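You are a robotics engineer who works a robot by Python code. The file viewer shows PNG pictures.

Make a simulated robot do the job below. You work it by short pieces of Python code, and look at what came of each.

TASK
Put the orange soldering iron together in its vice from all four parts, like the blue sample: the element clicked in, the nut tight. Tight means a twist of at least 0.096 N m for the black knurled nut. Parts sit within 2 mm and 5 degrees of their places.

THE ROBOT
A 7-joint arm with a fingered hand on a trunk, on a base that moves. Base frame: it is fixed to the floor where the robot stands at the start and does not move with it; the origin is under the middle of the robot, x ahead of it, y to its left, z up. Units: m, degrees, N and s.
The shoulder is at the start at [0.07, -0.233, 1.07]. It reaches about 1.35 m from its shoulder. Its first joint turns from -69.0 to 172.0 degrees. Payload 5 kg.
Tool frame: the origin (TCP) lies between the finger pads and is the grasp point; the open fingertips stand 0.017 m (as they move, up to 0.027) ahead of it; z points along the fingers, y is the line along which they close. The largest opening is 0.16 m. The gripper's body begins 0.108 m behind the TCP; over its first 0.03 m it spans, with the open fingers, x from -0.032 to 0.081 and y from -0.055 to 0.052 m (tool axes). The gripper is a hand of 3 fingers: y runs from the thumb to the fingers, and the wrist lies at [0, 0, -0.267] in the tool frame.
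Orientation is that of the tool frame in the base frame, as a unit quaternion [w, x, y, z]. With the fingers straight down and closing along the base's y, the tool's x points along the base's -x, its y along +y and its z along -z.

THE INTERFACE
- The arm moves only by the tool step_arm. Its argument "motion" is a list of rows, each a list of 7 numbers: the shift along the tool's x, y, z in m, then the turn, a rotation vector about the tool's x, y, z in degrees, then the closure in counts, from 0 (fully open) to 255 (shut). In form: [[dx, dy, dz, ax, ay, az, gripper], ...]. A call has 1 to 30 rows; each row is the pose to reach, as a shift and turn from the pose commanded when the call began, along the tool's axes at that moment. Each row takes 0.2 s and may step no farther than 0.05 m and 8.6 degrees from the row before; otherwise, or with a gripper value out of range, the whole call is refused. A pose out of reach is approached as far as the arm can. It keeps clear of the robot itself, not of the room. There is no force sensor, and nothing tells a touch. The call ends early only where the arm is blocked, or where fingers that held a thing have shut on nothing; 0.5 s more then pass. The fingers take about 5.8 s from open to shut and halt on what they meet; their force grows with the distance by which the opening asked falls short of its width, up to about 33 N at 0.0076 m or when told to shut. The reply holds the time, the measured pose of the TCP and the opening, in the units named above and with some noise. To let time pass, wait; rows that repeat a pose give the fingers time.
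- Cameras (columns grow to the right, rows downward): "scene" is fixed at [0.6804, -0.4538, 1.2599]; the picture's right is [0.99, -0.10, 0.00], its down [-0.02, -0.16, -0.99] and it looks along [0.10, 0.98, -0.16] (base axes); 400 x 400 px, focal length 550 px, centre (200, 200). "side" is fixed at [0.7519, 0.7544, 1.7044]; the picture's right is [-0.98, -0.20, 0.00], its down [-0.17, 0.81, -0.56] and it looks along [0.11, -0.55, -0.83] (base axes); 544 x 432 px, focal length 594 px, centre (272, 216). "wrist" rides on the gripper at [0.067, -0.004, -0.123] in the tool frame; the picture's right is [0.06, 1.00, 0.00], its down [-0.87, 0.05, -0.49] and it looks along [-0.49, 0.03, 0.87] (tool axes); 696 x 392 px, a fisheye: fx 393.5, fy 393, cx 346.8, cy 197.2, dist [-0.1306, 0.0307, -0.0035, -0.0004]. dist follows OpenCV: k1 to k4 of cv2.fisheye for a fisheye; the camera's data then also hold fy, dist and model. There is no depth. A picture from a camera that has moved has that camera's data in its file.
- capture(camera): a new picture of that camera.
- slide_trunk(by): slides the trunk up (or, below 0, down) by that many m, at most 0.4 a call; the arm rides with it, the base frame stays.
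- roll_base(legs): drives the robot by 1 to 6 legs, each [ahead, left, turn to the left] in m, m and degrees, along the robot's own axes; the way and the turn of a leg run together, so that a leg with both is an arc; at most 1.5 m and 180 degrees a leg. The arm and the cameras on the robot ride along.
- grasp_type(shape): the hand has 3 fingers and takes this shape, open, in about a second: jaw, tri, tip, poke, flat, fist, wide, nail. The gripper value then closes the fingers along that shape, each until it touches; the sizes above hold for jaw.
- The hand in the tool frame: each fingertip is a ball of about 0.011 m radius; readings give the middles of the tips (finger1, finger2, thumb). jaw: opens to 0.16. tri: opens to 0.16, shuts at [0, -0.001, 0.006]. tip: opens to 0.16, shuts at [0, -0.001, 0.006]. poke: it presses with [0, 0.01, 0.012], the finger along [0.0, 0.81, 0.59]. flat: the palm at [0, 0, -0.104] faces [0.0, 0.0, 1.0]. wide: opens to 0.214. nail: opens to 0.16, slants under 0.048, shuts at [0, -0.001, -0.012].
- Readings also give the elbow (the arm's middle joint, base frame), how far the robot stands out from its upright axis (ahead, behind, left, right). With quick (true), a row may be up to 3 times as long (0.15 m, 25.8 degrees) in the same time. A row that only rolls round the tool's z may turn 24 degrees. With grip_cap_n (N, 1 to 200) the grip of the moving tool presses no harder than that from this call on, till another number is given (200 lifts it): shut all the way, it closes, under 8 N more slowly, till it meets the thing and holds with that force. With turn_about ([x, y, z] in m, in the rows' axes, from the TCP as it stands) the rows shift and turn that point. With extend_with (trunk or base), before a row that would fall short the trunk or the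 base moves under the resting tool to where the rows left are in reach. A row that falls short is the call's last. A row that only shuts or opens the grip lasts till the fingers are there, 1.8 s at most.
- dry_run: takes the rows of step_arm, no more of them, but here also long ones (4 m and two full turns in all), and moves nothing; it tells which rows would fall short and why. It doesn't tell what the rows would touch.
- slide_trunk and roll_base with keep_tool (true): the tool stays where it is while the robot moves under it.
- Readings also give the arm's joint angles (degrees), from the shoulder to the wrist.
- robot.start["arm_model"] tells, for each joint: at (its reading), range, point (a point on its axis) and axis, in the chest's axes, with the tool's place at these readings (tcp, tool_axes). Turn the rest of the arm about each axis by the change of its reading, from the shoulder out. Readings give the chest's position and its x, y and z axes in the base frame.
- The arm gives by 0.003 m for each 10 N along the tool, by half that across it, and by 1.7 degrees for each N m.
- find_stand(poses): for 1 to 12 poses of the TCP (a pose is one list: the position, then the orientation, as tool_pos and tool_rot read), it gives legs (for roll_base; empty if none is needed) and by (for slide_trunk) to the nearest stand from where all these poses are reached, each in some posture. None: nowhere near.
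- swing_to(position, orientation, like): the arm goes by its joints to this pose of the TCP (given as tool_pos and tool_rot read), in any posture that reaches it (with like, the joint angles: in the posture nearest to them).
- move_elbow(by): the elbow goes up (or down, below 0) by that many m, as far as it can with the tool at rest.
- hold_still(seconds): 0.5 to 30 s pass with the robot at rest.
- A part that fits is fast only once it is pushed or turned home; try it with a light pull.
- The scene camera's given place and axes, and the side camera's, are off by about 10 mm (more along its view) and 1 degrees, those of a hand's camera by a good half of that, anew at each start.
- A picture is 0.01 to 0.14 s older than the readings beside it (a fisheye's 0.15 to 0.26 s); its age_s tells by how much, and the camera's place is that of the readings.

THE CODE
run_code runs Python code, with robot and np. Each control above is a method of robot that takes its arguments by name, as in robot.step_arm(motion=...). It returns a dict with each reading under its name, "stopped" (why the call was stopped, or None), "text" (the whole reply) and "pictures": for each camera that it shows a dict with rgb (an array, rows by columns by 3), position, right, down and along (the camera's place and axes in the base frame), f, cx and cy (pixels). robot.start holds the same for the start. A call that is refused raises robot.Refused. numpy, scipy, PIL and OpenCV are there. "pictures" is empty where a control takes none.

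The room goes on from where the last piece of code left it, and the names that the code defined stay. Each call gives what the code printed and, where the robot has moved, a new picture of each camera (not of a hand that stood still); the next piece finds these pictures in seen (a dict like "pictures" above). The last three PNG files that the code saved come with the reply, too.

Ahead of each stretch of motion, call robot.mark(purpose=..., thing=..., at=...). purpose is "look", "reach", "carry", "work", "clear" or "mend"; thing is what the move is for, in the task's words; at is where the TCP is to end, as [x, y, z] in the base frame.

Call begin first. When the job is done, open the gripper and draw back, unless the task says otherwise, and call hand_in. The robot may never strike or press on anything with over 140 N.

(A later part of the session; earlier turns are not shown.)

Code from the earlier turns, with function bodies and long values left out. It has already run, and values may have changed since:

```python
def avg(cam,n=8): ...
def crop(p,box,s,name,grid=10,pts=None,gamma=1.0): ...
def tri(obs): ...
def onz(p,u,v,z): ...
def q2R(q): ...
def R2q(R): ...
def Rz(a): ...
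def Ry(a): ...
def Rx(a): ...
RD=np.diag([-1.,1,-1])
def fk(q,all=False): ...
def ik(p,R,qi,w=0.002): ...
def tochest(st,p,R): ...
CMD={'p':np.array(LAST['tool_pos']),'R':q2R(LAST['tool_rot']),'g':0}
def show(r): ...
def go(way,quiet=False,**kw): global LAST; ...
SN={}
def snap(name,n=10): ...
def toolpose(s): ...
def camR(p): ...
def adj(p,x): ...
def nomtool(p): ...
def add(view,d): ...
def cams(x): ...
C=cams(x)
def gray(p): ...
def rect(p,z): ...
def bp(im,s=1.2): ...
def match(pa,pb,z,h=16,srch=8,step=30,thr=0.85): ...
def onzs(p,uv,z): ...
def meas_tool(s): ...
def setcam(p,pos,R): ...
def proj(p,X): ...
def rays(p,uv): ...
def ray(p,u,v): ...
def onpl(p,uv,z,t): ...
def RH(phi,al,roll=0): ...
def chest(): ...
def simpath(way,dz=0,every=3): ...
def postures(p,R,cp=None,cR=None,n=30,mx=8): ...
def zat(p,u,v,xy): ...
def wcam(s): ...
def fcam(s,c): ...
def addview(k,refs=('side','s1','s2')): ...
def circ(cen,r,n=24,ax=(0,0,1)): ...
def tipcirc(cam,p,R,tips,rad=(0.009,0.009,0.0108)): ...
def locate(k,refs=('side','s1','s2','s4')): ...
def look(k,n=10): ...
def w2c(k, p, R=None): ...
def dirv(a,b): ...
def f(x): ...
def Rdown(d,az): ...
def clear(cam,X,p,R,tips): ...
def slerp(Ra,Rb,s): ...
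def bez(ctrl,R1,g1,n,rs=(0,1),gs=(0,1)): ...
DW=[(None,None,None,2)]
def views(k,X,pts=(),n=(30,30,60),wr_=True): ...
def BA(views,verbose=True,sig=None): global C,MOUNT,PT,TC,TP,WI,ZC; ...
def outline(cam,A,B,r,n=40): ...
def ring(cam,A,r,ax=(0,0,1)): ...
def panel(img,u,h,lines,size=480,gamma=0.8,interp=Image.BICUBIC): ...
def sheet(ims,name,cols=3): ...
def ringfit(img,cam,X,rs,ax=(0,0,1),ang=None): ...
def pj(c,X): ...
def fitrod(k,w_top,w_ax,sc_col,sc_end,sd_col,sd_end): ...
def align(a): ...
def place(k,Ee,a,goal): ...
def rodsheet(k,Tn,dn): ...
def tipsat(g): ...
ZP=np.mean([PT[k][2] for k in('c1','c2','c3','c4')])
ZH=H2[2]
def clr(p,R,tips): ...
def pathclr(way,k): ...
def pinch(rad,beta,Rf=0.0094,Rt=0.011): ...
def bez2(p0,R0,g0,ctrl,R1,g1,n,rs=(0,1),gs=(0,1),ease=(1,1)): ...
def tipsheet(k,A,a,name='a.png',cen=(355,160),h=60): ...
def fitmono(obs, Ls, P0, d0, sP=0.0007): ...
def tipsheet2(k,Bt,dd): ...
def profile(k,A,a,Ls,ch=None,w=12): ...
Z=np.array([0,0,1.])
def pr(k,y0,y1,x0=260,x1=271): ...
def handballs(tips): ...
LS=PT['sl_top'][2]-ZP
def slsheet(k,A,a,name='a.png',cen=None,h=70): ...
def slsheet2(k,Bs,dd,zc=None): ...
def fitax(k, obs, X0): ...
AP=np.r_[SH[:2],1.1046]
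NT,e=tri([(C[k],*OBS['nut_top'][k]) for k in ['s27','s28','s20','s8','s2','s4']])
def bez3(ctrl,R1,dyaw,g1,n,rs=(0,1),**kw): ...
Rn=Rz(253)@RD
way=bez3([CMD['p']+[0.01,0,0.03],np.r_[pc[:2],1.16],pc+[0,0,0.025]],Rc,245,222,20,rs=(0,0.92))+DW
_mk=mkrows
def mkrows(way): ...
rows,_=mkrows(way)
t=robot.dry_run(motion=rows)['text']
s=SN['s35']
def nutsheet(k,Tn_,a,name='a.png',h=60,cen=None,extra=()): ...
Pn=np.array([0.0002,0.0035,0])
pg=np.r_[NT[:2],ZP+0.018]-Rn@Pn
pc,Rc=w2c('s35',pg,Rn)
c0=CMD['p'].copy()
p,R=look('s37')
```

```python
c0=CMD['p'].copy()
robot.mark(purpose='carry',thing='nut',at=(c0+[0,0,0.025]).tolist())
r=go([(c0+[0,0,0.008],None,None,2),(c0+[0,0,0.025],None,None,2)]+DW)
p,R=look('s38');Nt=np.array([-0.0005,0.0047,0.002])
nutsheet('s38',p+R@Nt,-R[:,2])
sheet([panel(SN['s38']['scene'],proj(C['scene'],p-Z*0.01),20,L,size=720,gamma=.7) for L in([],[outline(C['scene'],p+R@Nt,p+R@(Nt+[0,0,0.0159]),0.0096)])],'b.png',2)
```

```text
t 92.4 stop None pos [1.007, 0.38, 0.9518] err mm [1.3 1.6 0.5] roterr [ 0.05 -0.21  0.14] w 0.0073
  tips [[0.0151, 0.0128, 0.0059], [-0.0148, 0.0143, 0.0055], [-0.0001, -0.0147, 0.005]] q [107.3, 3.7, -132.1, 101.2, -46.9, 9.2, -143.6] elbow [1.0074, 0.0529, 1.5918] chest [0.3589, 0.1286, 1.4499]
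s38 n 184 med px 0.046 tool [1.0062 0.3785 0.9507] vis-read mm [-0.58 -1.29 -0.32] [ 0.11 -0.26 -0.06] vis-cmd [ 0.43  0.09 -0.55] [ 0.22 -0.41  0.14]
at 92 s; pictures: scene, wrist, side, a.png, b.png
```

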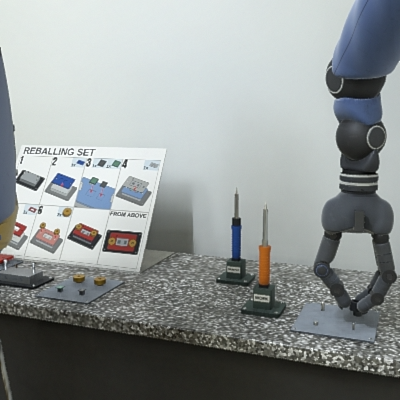

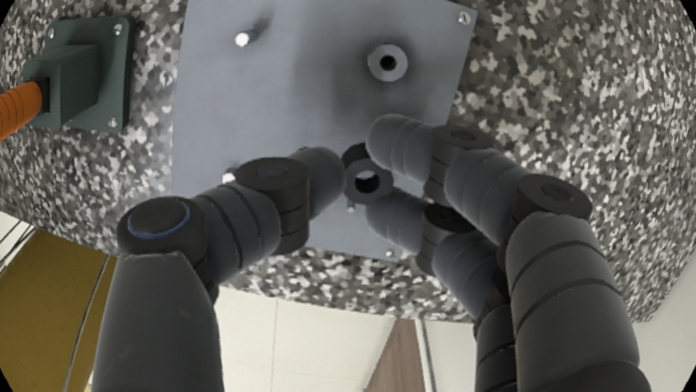

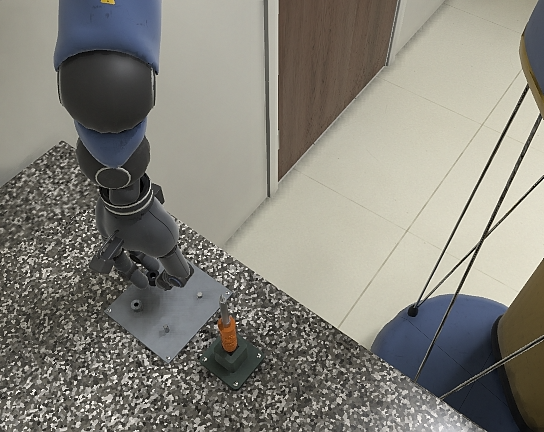

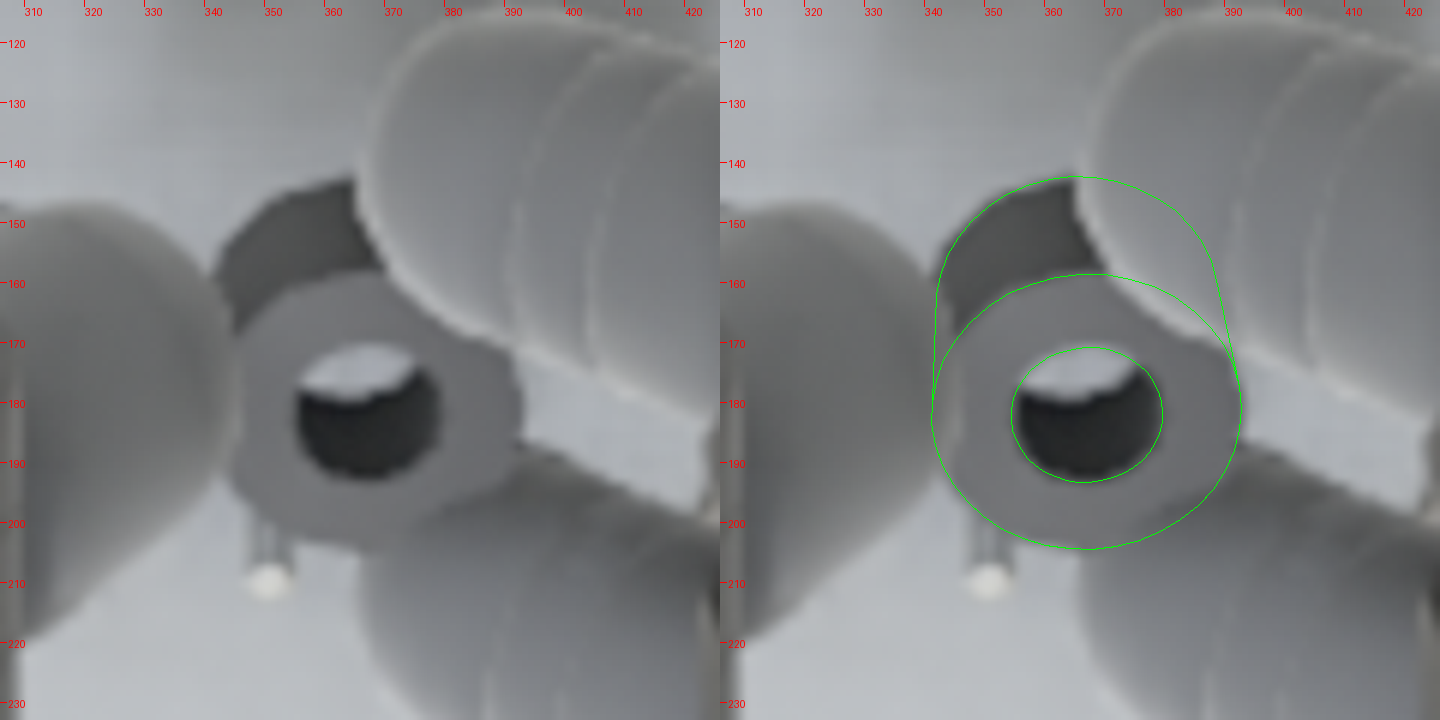

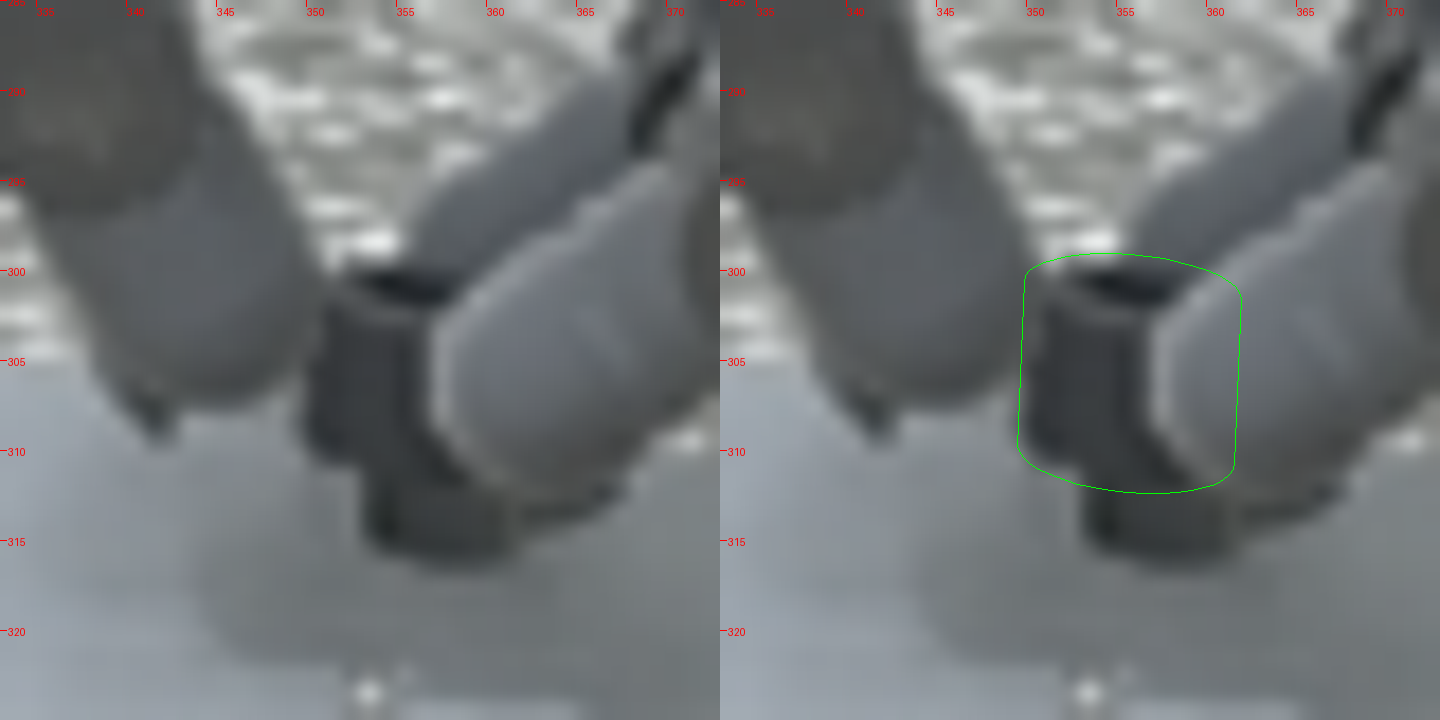

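```python
Nt=np.array([-0.0004,0.0047,0.002]);HN=0.0159
Rr=Rz(280)@RD;pp=AP+[0,0,0.005+HN]-Rr@Nt
pc=pp-np.array([0.0009,0.0007,-0.0003]);Rc=w2c('s38',pp,Rr)[1];Rc=slerp(Rr,Rc,0.5)
way=bez([CMD['p']+[0,0,0.2],pc+[0.03,-0.02,0.04],pc],Rc,None,15,rs=(0.05,0.9))+DW
print([((w[0]+w[1]@(Nt+[0,0,HN])-AP)*1000).round().tolist() for w in way[5:-1]]);pathclr(way,'s38')
t=robot.dry_run(motion=mkrows(way)[0])['text'];assert t.startswith('every'),t
robot.mark(purpose='carry',thing='nut',at=pp.tolist())
r=go(way)
p,R=look('s39')
ST=np.r_[AP[:2],ZH+LS]
def nutsheet2(k,Nt,dn_=np.array([0,0,1.])):
    p,R=TP[k];s=SN[k];A=p+R@Nt;a=-R@dn_;c=C[k];print('nut top',A,'-AP',(A-AP)*1000,'tilt',np.degrees(a[:2]),'bottom z',(A-a*HN)[2],'wrist',proj(c,A),proj(c,AP),'scene bot',proj(C['scene'],A-a*HN))
    nutsheet(k,A,a,h=75,cen=(362,165),extra=[outline(c,np.r_[AP[:2],ZH],ST,0.0043),ring(c,ST,0.0043),ring(c,AP,0.0005)])
    cs=C['scene'];u=proj(cs,A-a*0.018)
    sheet([panel(s['scene'],u,18,L,size=720,gamma=.8) for L in([],[outline(cs,A,A-a*HN,0.0096),outline(cs,np.r_[AP[:2],ZH],ST,0.0043)])],'b.png',2)
nutsheet2('s39',Nt)
```

```text
[[102.0, -64.0, -19.0], [87.0, -55.0, -0.0], [71.0, -45.0, 13.0], [54.0, -35.0, 20.0], [39.0, -26.0, 23.0], [25.0, -18.0, 22.0], [15.0, -11.0, 18.0], [7.0, -6.0, 13.0], [2.0, -3.0, 9.0], [-1.0, -1.0, 5.0]]
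{'rod': (6.5, 14), 'handle': (81.6, 14), 'nut': (22.2, 0), 'sleeve': (57.4, 0), 'tip': (28.0, 0), 'holder': (31.8, 0), 'blue': (142.2, 16), 'plate': (37.7, 0)}
t 95.9 stop None pos [0.869, 0.4615, 1.1281] err mm [0.5 0.8 0.3] roterr [0.08 0.12 0.05] w 0.0077
  tips [[0.0151, 0.0128, 0.0059], [-0.0148, 0.0143, 0.0055], [-0.0001, -0.0147, 0.005]] q [122.7, -3.5, -120.7, 110.5, -48.8, 20.2, -152.9] elbow [0.927, 0.1083, 1.7346] chest [0.3582, 0.1291, 1.4501]
s39 n 492 med px 0.057 tool [0.8681 0.4609 1.1278] vis-read mm [-0.48 -1.14  0.27] [-0.09 -0.2   0.09] vis-cmd [-0.34  0.17  0.04] [ 0.   -0.07  0.21]
nut top [0.8728 0.4613 1.1258] -AP [-1.2468 -0.5248 21.2274] tilt [0.1386 0.1073] bottom z 1.1099274428975234 wrist [367.2068 182.0847] [368.5675 158.2064] scene bot [265.0318 197.9445]
at 96 s; pictures: scene, wrist, side, a.png, b.png
```

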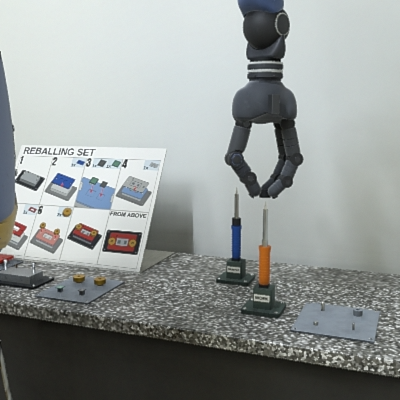

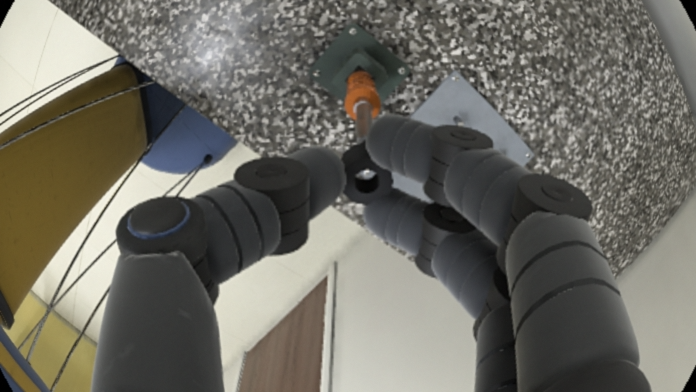

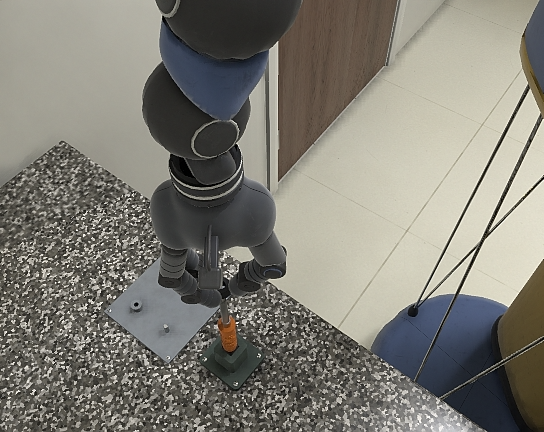

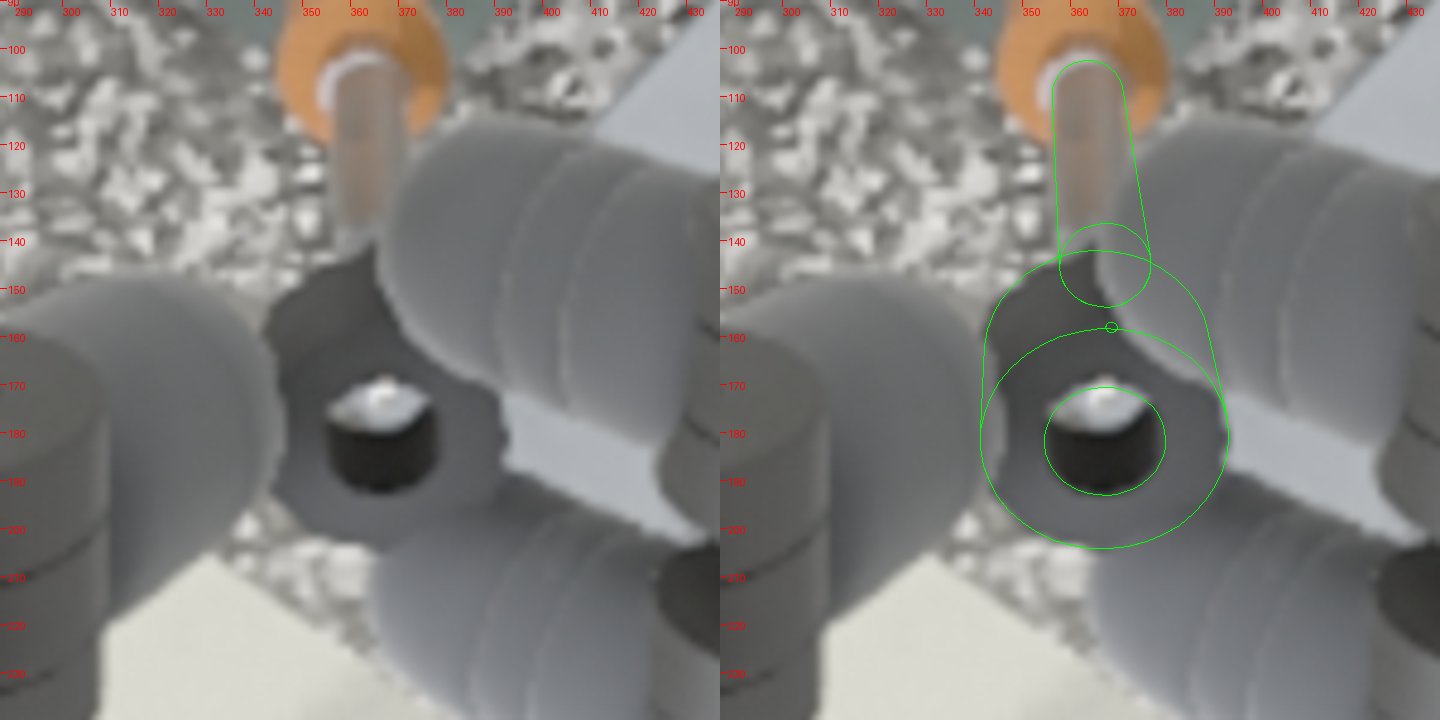

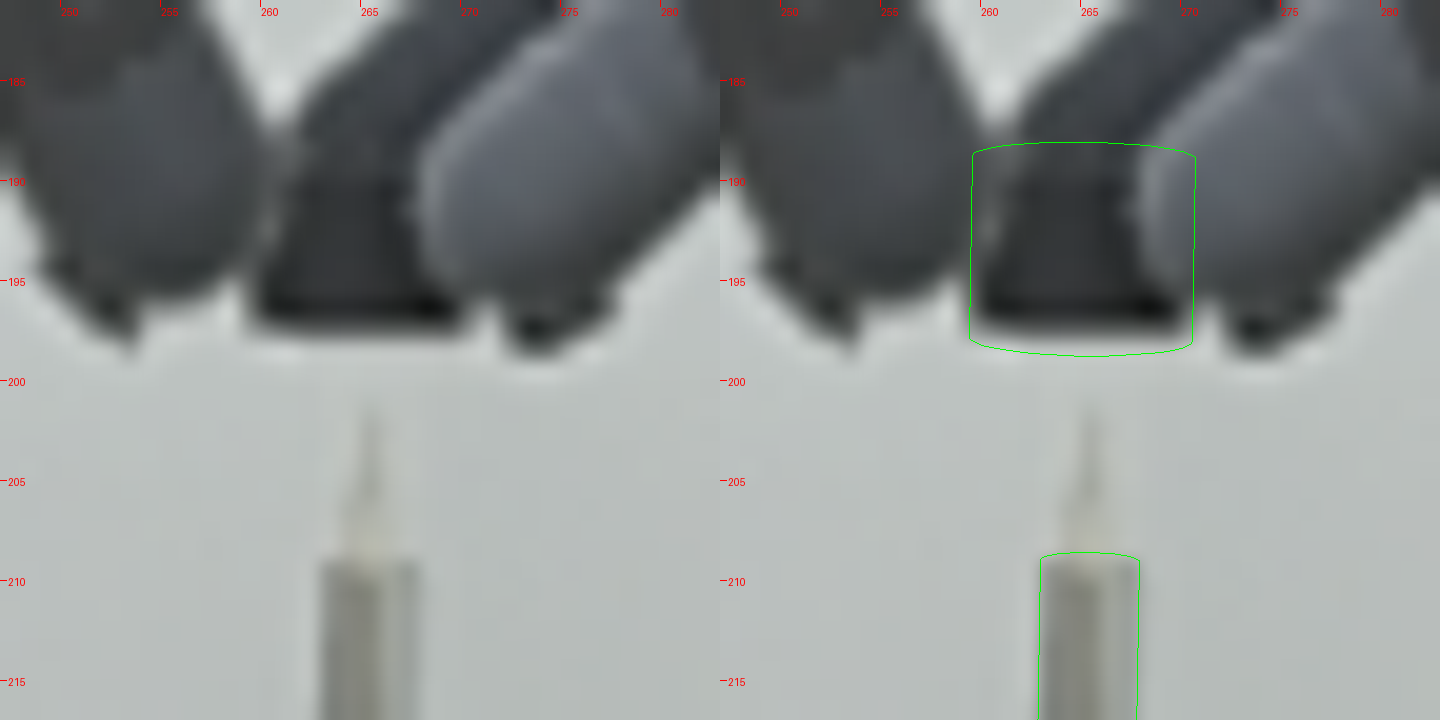

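```python
c0=CMD['p'].copy();dxy=np.array([0.0011,-0.0002,0])
robot.mark(purpose='carry',thing='nut',at=(c0+dxy+[0,0,-0.027]).tolist())
r=go([(c0+dxy+[0,0,-0.004],None,None,1),(c0+dxy+[0,0,-0.018],None,None,2),(c0+dxy+[0,0,-0.027],None,None,3)]+DW)
p,R=look('s40');nutsheet2('s40',Nt);pr('s40',209,219,256,275)
```

```text
t 97.6 stop None pos [0.8695, 0.462, 1.1004] err mm [-0.1  1.5 -0.4] roterr [0.08 0.12 0.05] w 0.0077
  tips [[0.0151, 0.0128, 0.0059], [-0.0148, 0.0143, 0.0055], [-0.0001, -0.0147, 0.005]] q [120.6, -4.2, -122.0, 110.1, -48.3, 18.1, -153.1] elbow [0.9344, 0.1181, 1.7162] chest [0.3583, 0.1292, 1.4501]
s40 n 482 med px 0.056 tool [0.8695 0.4604 1.1009] vis-read mm [ 0.32 -2.04  0.11] [ 0.02 -0.15  0.07] vis-cmd [-0.09 -0.1   0.07] [ 0.07 -0.03  0.21]
nut top [0.8742 0.4608 1.0989] -AP [ 0.1014 -0.9935 -5.7441] tilt [0.1787 0.0355] bottom z 1.082955962011535 wrist [367.2068 182.0847] [368.1971 187.0642] scene bot [265.5826 213.2668]
    [256 257 258 259 260 261 262 263 264 265 266 267 268 269 270 271 272 273 274]
209 [39 38 40 50 46 31 32 35 35 32 29 30 60 74 66 63 58 55 54]
210 [31 37 63 64 29 23 32 36 37 33 30 25 34 61 58 53 48 45 46]
211 [ 65  92 139 110  39  19  29  34  34  33  30  26  19  27  54  74  47  43  48]
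212 [155 180 183 129  74  33  32  32  31  29  25  21  14  35  98 159  75  53  61]
213 [177 177 179 178 166 110 101  72  38  40  56  45  74 100 144 186  96  42  37]
214 [173 171 173 177 180 182 186 129  76  92 136 113 173 178 178 180 163 121 107]
215 [172 171 172 173 173 179 182 123  76  92 132 111 174 176 171 170 174 173 174]
216 [172 172 171 173 172 176 172 108  91  83 111 114 172 171 169 168 169 172 171]
217 [172 172 172 173 173 177 171 105  93  86 111 117 173 172 169 167 167 168 168]
218 [172 172 171 173 174 176 168  97  92  89 115 125 172 171 168 167 166 167 169]
at 98 s; pictures: scene, wrist, side, a.png, b.png
```

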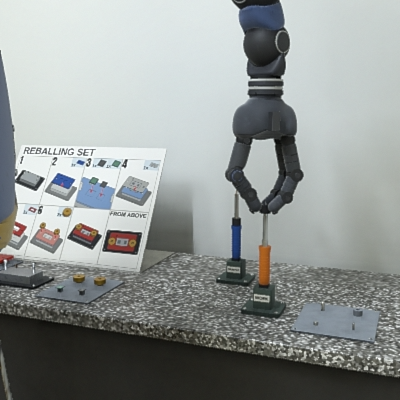

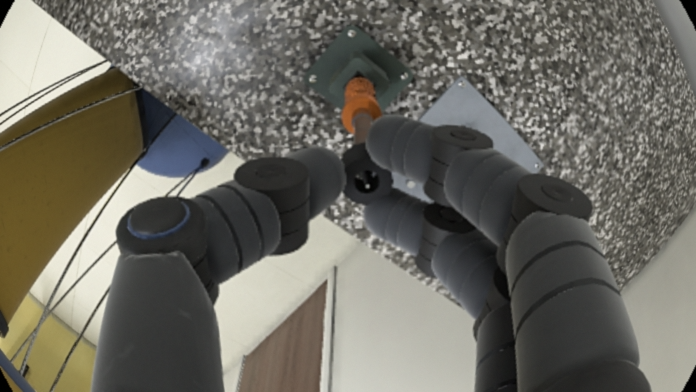

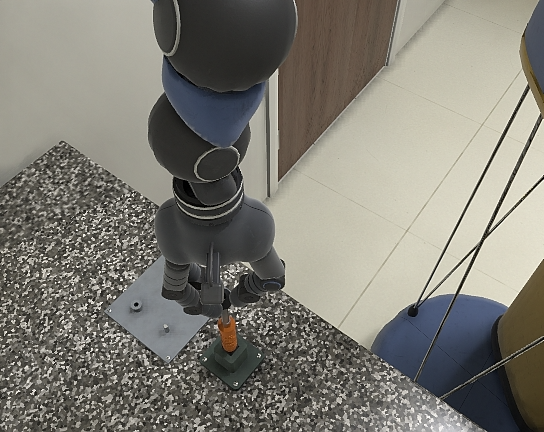

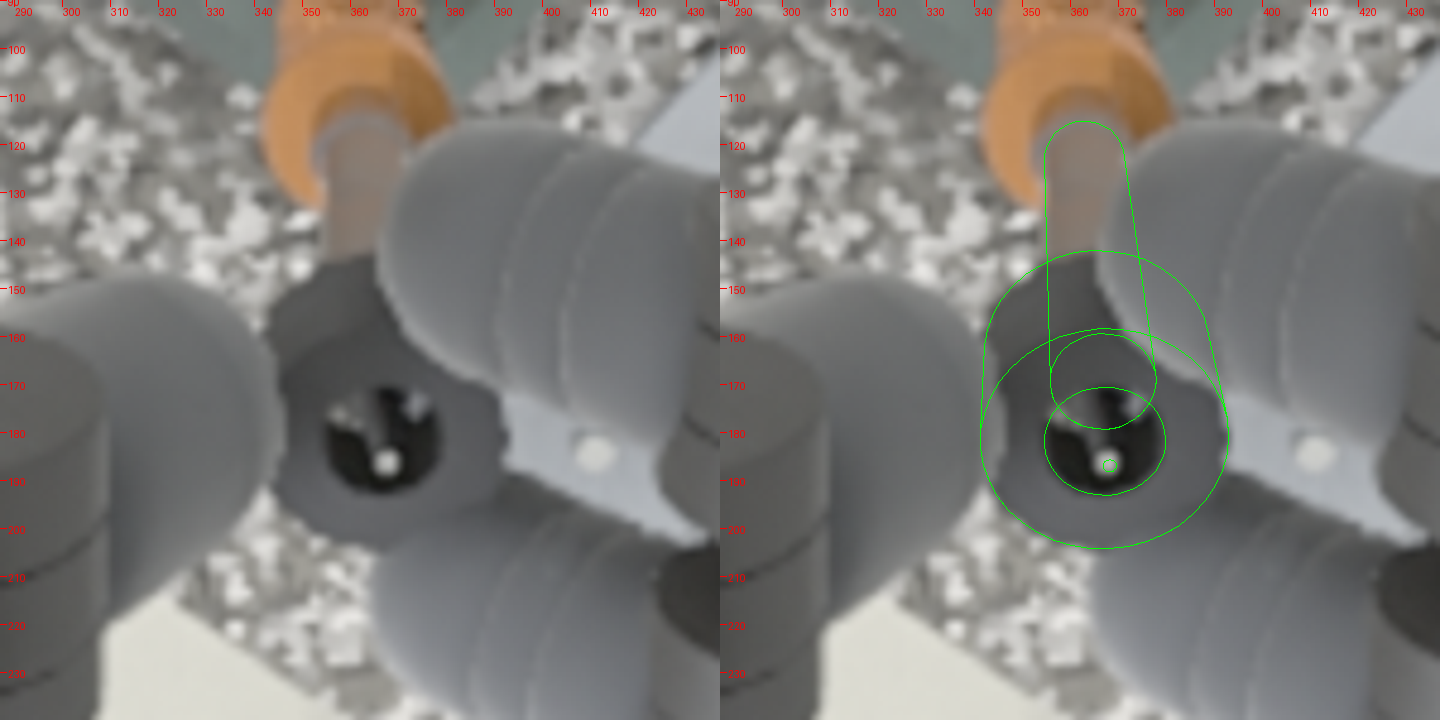

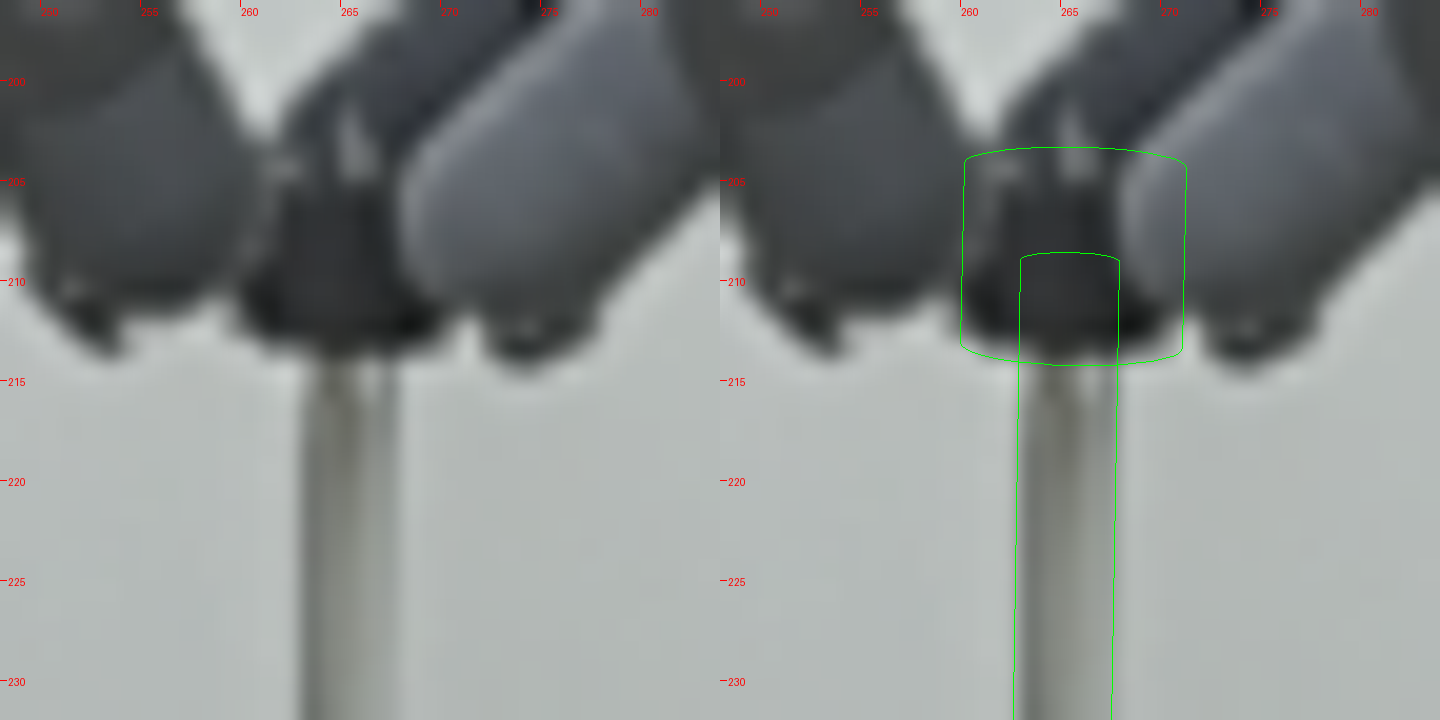

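```python
c0=CMD['p'].copy();dxy=np.array([0.0005,0.0007,0])
robot.mark(purpose='carry',thing='nut',at=(c0+dxy+[0,0,-0.0075]).tolist())
r=go([(c0+dxy+[0,0,-0.001],None,None,1),(c0+dxy+[0,0,-0.0075],None,None,4)]+DW)
Nt=np.array([-0.0001,0.0044,0.002])
p,R=look('s41');nutsheet2('s41',Nt);pr('s41',213,223,256,275)
```

```text
t 99.1 stop None pos [0.8707, 0.4626, 1.0935] err mm [0.6 1.4 0.2] roterr [0.08 0.12 0.05] w 0.0077
  tips [[0.0151, 0.0128, 0.0059], [-0.0148, 0.0143, 0.0055], [-0.0001, -0.0147, 0.005]] q [120.0, -4.5, -122.4, 109.8, -48.1, 17.6, -153.3] elbow [0.9358, 0.1174, 1.7113] chest [0.3583, 0.1293, 1.4501]
s41 n 468 med px 0.056 tool [0.8701 0.4617 1.0924] vis-read mm [-0.23 -1.4  -0.62] [-0.05 -0.15  0.07] vis-cmd [-0.01  0.5  -0.9 ] [ 0.08 -0.01  0.22]
nut top [0.8744 0.4624 1.0904] -AP [  0.3338   0.5517 -14.2126] tilt [0.1925 0.0276] bottom z 1.0744875243410916 wrist [366.4614 181.3247] [366.473  201.8244] scene bot [265.4535 217.8682]
    [256 257 258 259 260 261 262 263 264 265 266 267 268 269 270 271 272 273 274]
213 [45 44 43 52 68 43 29 33 35 34 31 26 46 82 69 66 62 59 56]
214 [37 38 46 67 49 26 30 35 36 35 31 28 30 58 64 60 55 51 48]
215 [ 58  67  94 122  50  17  30  34  37  35  34  29  24  30  55  59  46  45  47]
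216 [139 152 183 171  89  33  23  30  34  31  28  24  18   9  47 108  65  50  55]
217 [183 180 184 186 166 111  77  39  38  49  49  49  67  73  99 168 116  50  32]
218 [178 175 176 180 184 187 178  88  76 113 116 120 165 180 179 180 160 105  79]
219 [174 173 173 176 177 182 174  86  75 118 122 123 171 176 173 171 175 176 179]
220 [173 173 173 174 175 178 170  84  69  99 120 124 171 171 168 167 168 171 172]
221 [170 172 172 173 174 177 169  84  73  98 121 125 171 170 168 166 167 167 168]
222 [170 171 172 172 173 177 167  84  77 100 123 129 169 170 168 166 166 167 167]
at 99 s; pictures: scene, wrist, side, a.png, b.png
```

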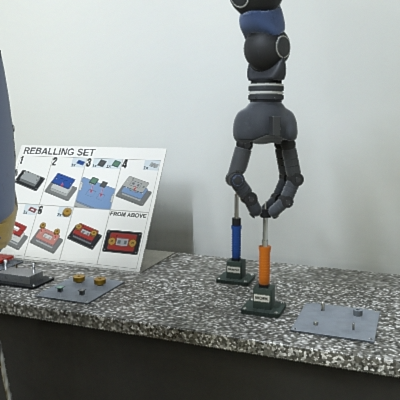

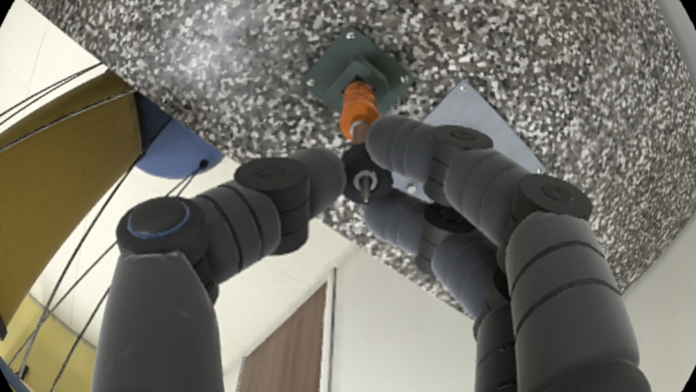

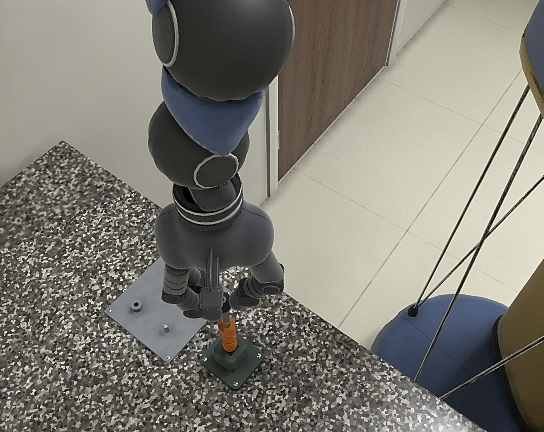

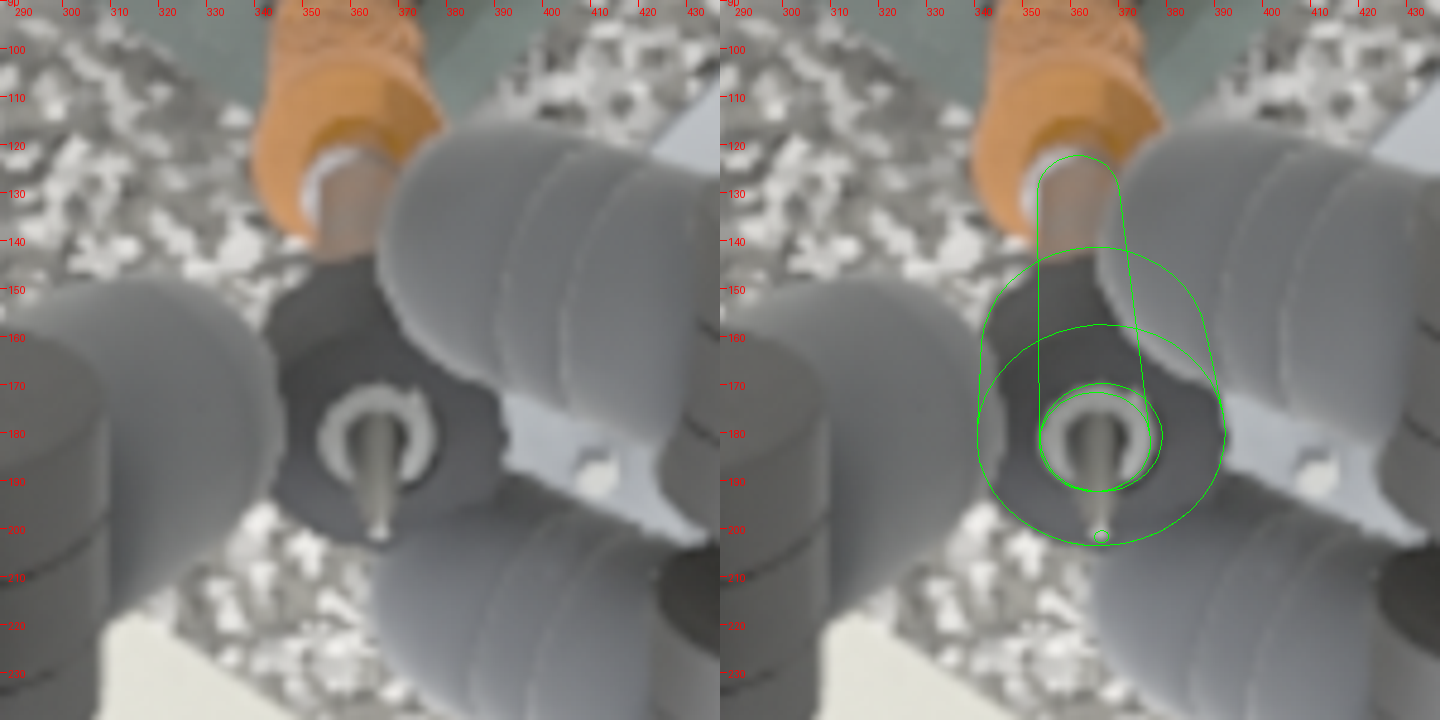

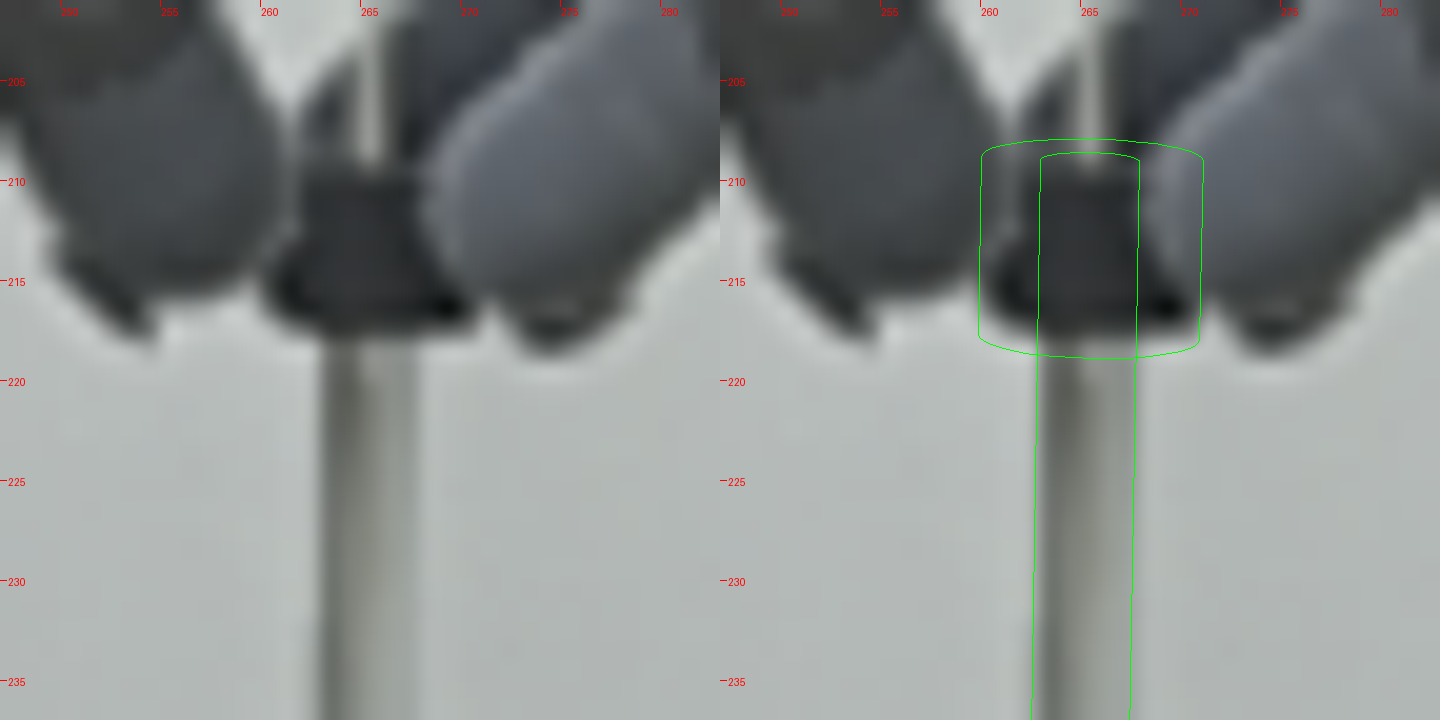

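```python
c0=CMD['p'].copy();dxy=np.array([-0.0003,-0.0001,0])
robot.mark(purpose='carry',thing='nut',at=(c0+dxy+[0,0,-0.039]).tolist())
r=go([(c0+dxy+[0,0,-0.004],None,None,1),(c0+dxy+[0,0,-0.035],None,None,5),(c0+dxy+[0,0,-0.039],None,None,1)]+DW)
p,R=look('s42');nutsheet2('s42',Nt);pr('s42',235,248,256,275)
```

```text
t 101.2 stop None pos [0.8712, 0.4627, 1.0552] err mm [1.4 1.6 0.9] roterr [0.08 0.12 0.05] w 0.0077
  tips [[0.0151, 0.0128, 0.0059], [-0.0148, 0.0143, 0.0055], [-0.0001, -0.0147, 0.005]] q [117.0, -5.5, -124.2, 109.0, -47.4, 14.7, -153.6] elbow [0.945, 0.1343, 1.6838] chest [0.3583, 0.1293, 1.4501]
s42 n 409 med px 0.052 tool [0.8696 0.4616 1.0541] vis-read mm [-1.33 -2.25 -0.34] [ 0.04 -0.16  0.12] vis-cmd [-0.22  0.5  -0.2 ] [ 0.1  -0.03  0.2 ]
nut top [0.8739 0.4623 1.0521] -AP [ -0.1798   0.4494 -52.5137] tilt [0.1807 0.0062] bottom z 1.0361863958704294 wrist [366.4614 181.3247] [372.991  276.5927] scene bot [264.8118 239.2753]
    [256 257 258 259 260 261 262 263 264 265 266 267 268 269 270 271 272 273 274]
235 [44 43 46 58 49 29 32 35 34 31 27 37 82 78 65 63 61 57 54]
236 [38 46 74 71 33 26 33 34 34 32 29 25 44 77 65 57 53 50 47]
237 [ 74  95 144  97  31  22  30  34  35  33  30  25  22  45  60  60  45  46  48]
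238 [162 170 172 122  70  46  30  32  30  28  25  21  28  53  96 118  55  49  60]
239 [167 167 172 171 160 123  65  54  44  52  55  56  95 125 147 177  92  33  34]
240 [162 162 166 170 173 160 102  98  98 124 132 126 166 173 168 174 157 105 100]
241 [162 162 165 166 168 157  81  98 112 128 126 112 160 168 163 164 167 168 166]
242 [163 162 161 166 166 155  83  96 113 118 117 108 156 166 162 159 161 164 165]
243 [161 162 162 168 170 156  86  94 111 114 116 109 159 167 160 159 160 161 161]
244 [159 163 164 168 172 144  89  96 110 114 115 110 157 165 164 163 162 162 162]
245 [158 162 149 114  85  77  72  96 111 114 115 104 108 118 151 165 163 162 161]
246 [159 163 143  77  46  55  67  91 109 112 113 101  87  83  97 153 163 162 162]
247 [160 164 146  97  83  85  85  89  93  96  97  92  86  79  98 158 164 161 161]
at 101 s; pictures: scene, wrist, side, a.png, b.png
```

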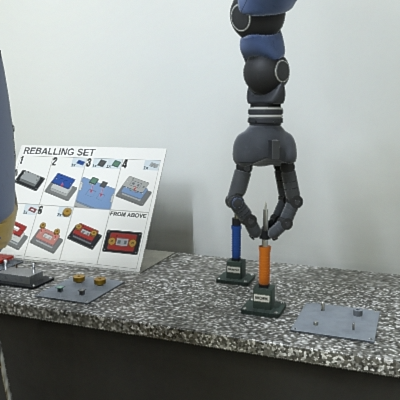

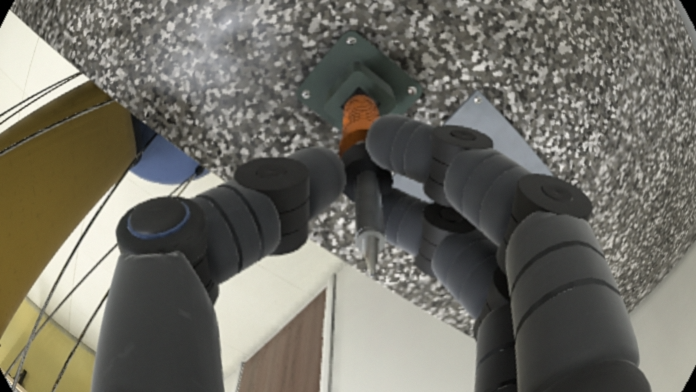

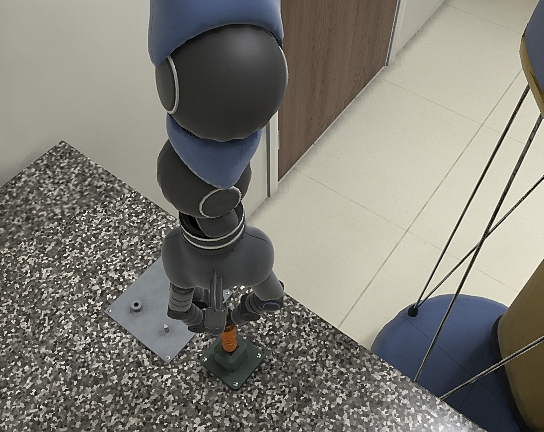

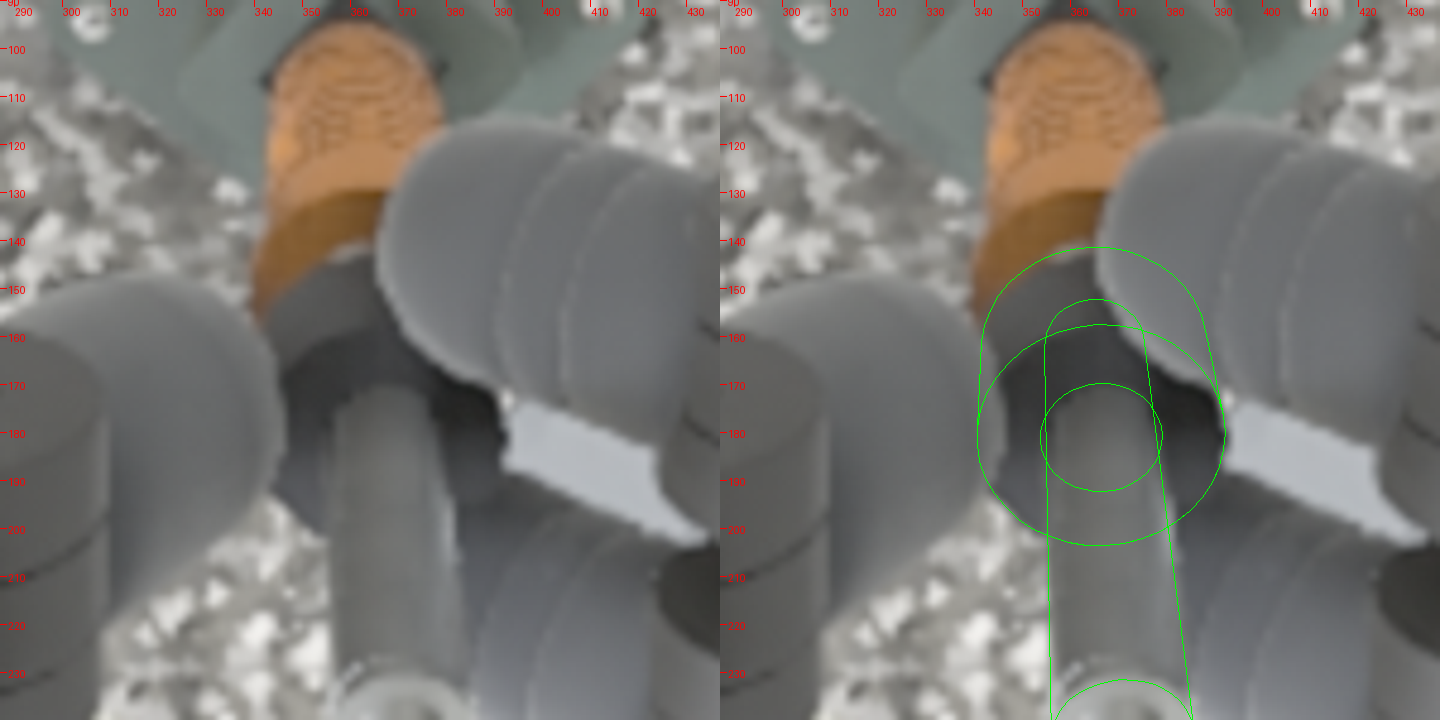

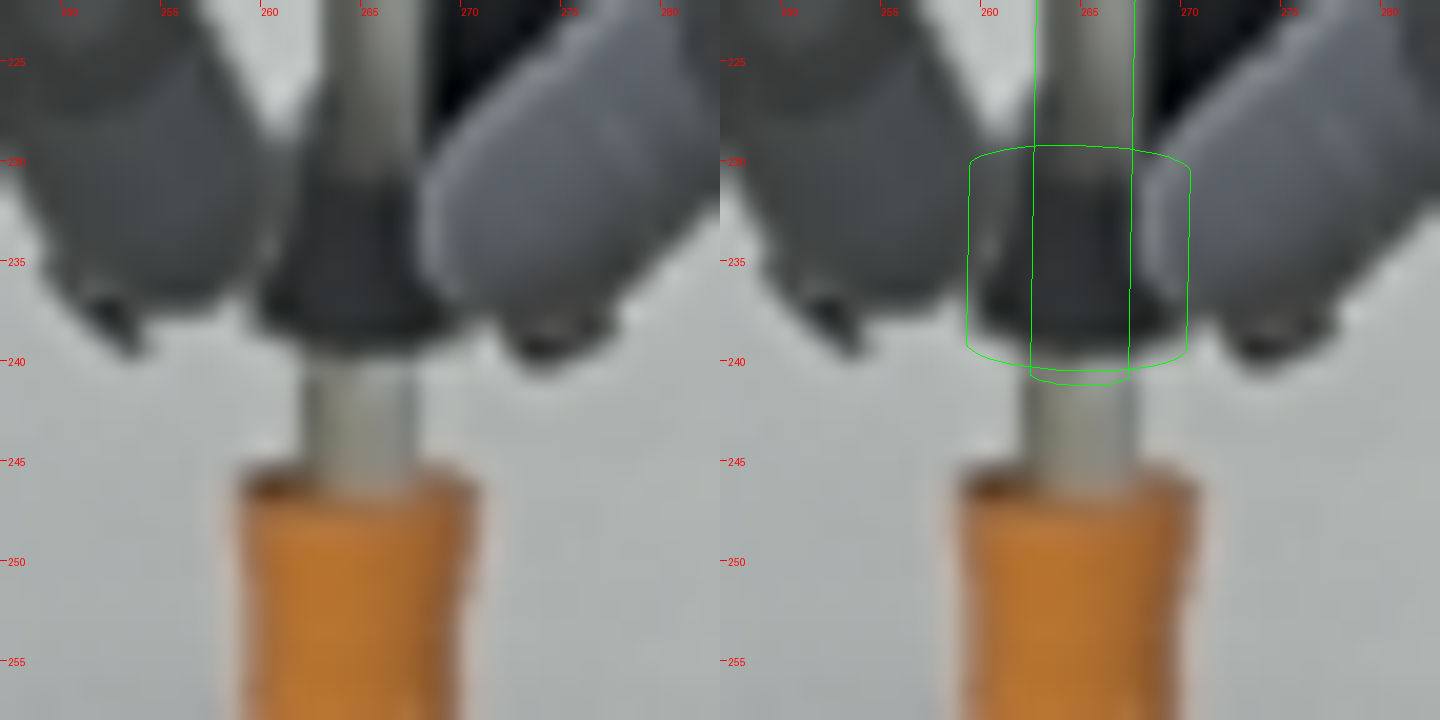

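```python
c0=CMD['p'].copy();dxy=np.array([0.0001,-0.0001,0])
r=go([(c0+dxy+[0,0,-0.0055],None,None,4)]+DW)
p,R=look('s43');nutsheet2('s43',Nt);pr('s43',238,248,256,275)
```

```text
t 102.6 stop None pos [0.8704, 0.4626, 1.05] err mm [0.5 1.6 1.2] roterr [0.08 0.12 0.05] w 0.0077
  tips [[0.0151, 0.0128, 0.0059], [-0.0148, 0.0143, 0.0055], [-0.0001, -0.0147, 0.005]] q [116.6, -5.6, -124.4, 108.9, -47.3, 14.3, -153.6] elbow [0.9462, 0.1349, 1.6796] chest [0.3584, 0.1293, 1.4501]
s43 n 394 med px 0.051 tool [0.87   0.4614 1.0485] vis-read mm [-0.55 -0.94 -0.83] [-0.06 -0.17  0.08] vis-cmd [ 0.14  0.42 -0.33] [ 0.08 -0.01  0.2 ]
nut top [0.8744 0.4621 1.0465] -AP [  0.2878   0.276  -58.1442] tilt [0.1957 0.0299] bottom z 1.030555889542142 wrist [366.4614 181.3247] [372.1749 290.558 ] scene bot [265.0389 242.4154]
    [256 257 258 259 260 261 262 263 264 265 266 267 268 269 270 271 272 273 274]
238 [46 46 47 56 56 33 31 34 34 33 29 35 72 73 65 64 63 62 59]
239 [41 44 67 70 36 26 33 35 34 33 31 27 41 74 65 59 56 54 52]
240 [ 69  91 133 108  40  22  32  35  35  32  30  26  24  50  66  65  53  51  54]
241 [150 176 179 128  66  36  30  34  33  30  28  24  14  28  88 117  69  56  63]
242 [170 172 175 172 145 103  42  31  42  44  39  35  60  88 151 166  85  33  31]
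243 [166 167 169 166 170 161  68  42  86  98  87  85 153 180 177 175 145  87  78]
244 [164 166 170 170 167 140  56  43  88 105  89  85 151 170 171 172 172 172 172]
245 [164 166 154 112  83  62  29  44  85 102  87  72  95 109 137 166 167 167 167]
246 [164 166 146  75  44  49  42  57  83  99  87  75  75  69  90 153 165 162 162]
247 [163 165 148  95  81  84  79  82  86  90  89  85  80  77  99 160 164 163 162]
at 103 s; pictures: scene, wrist, side, a.png, b.png
```

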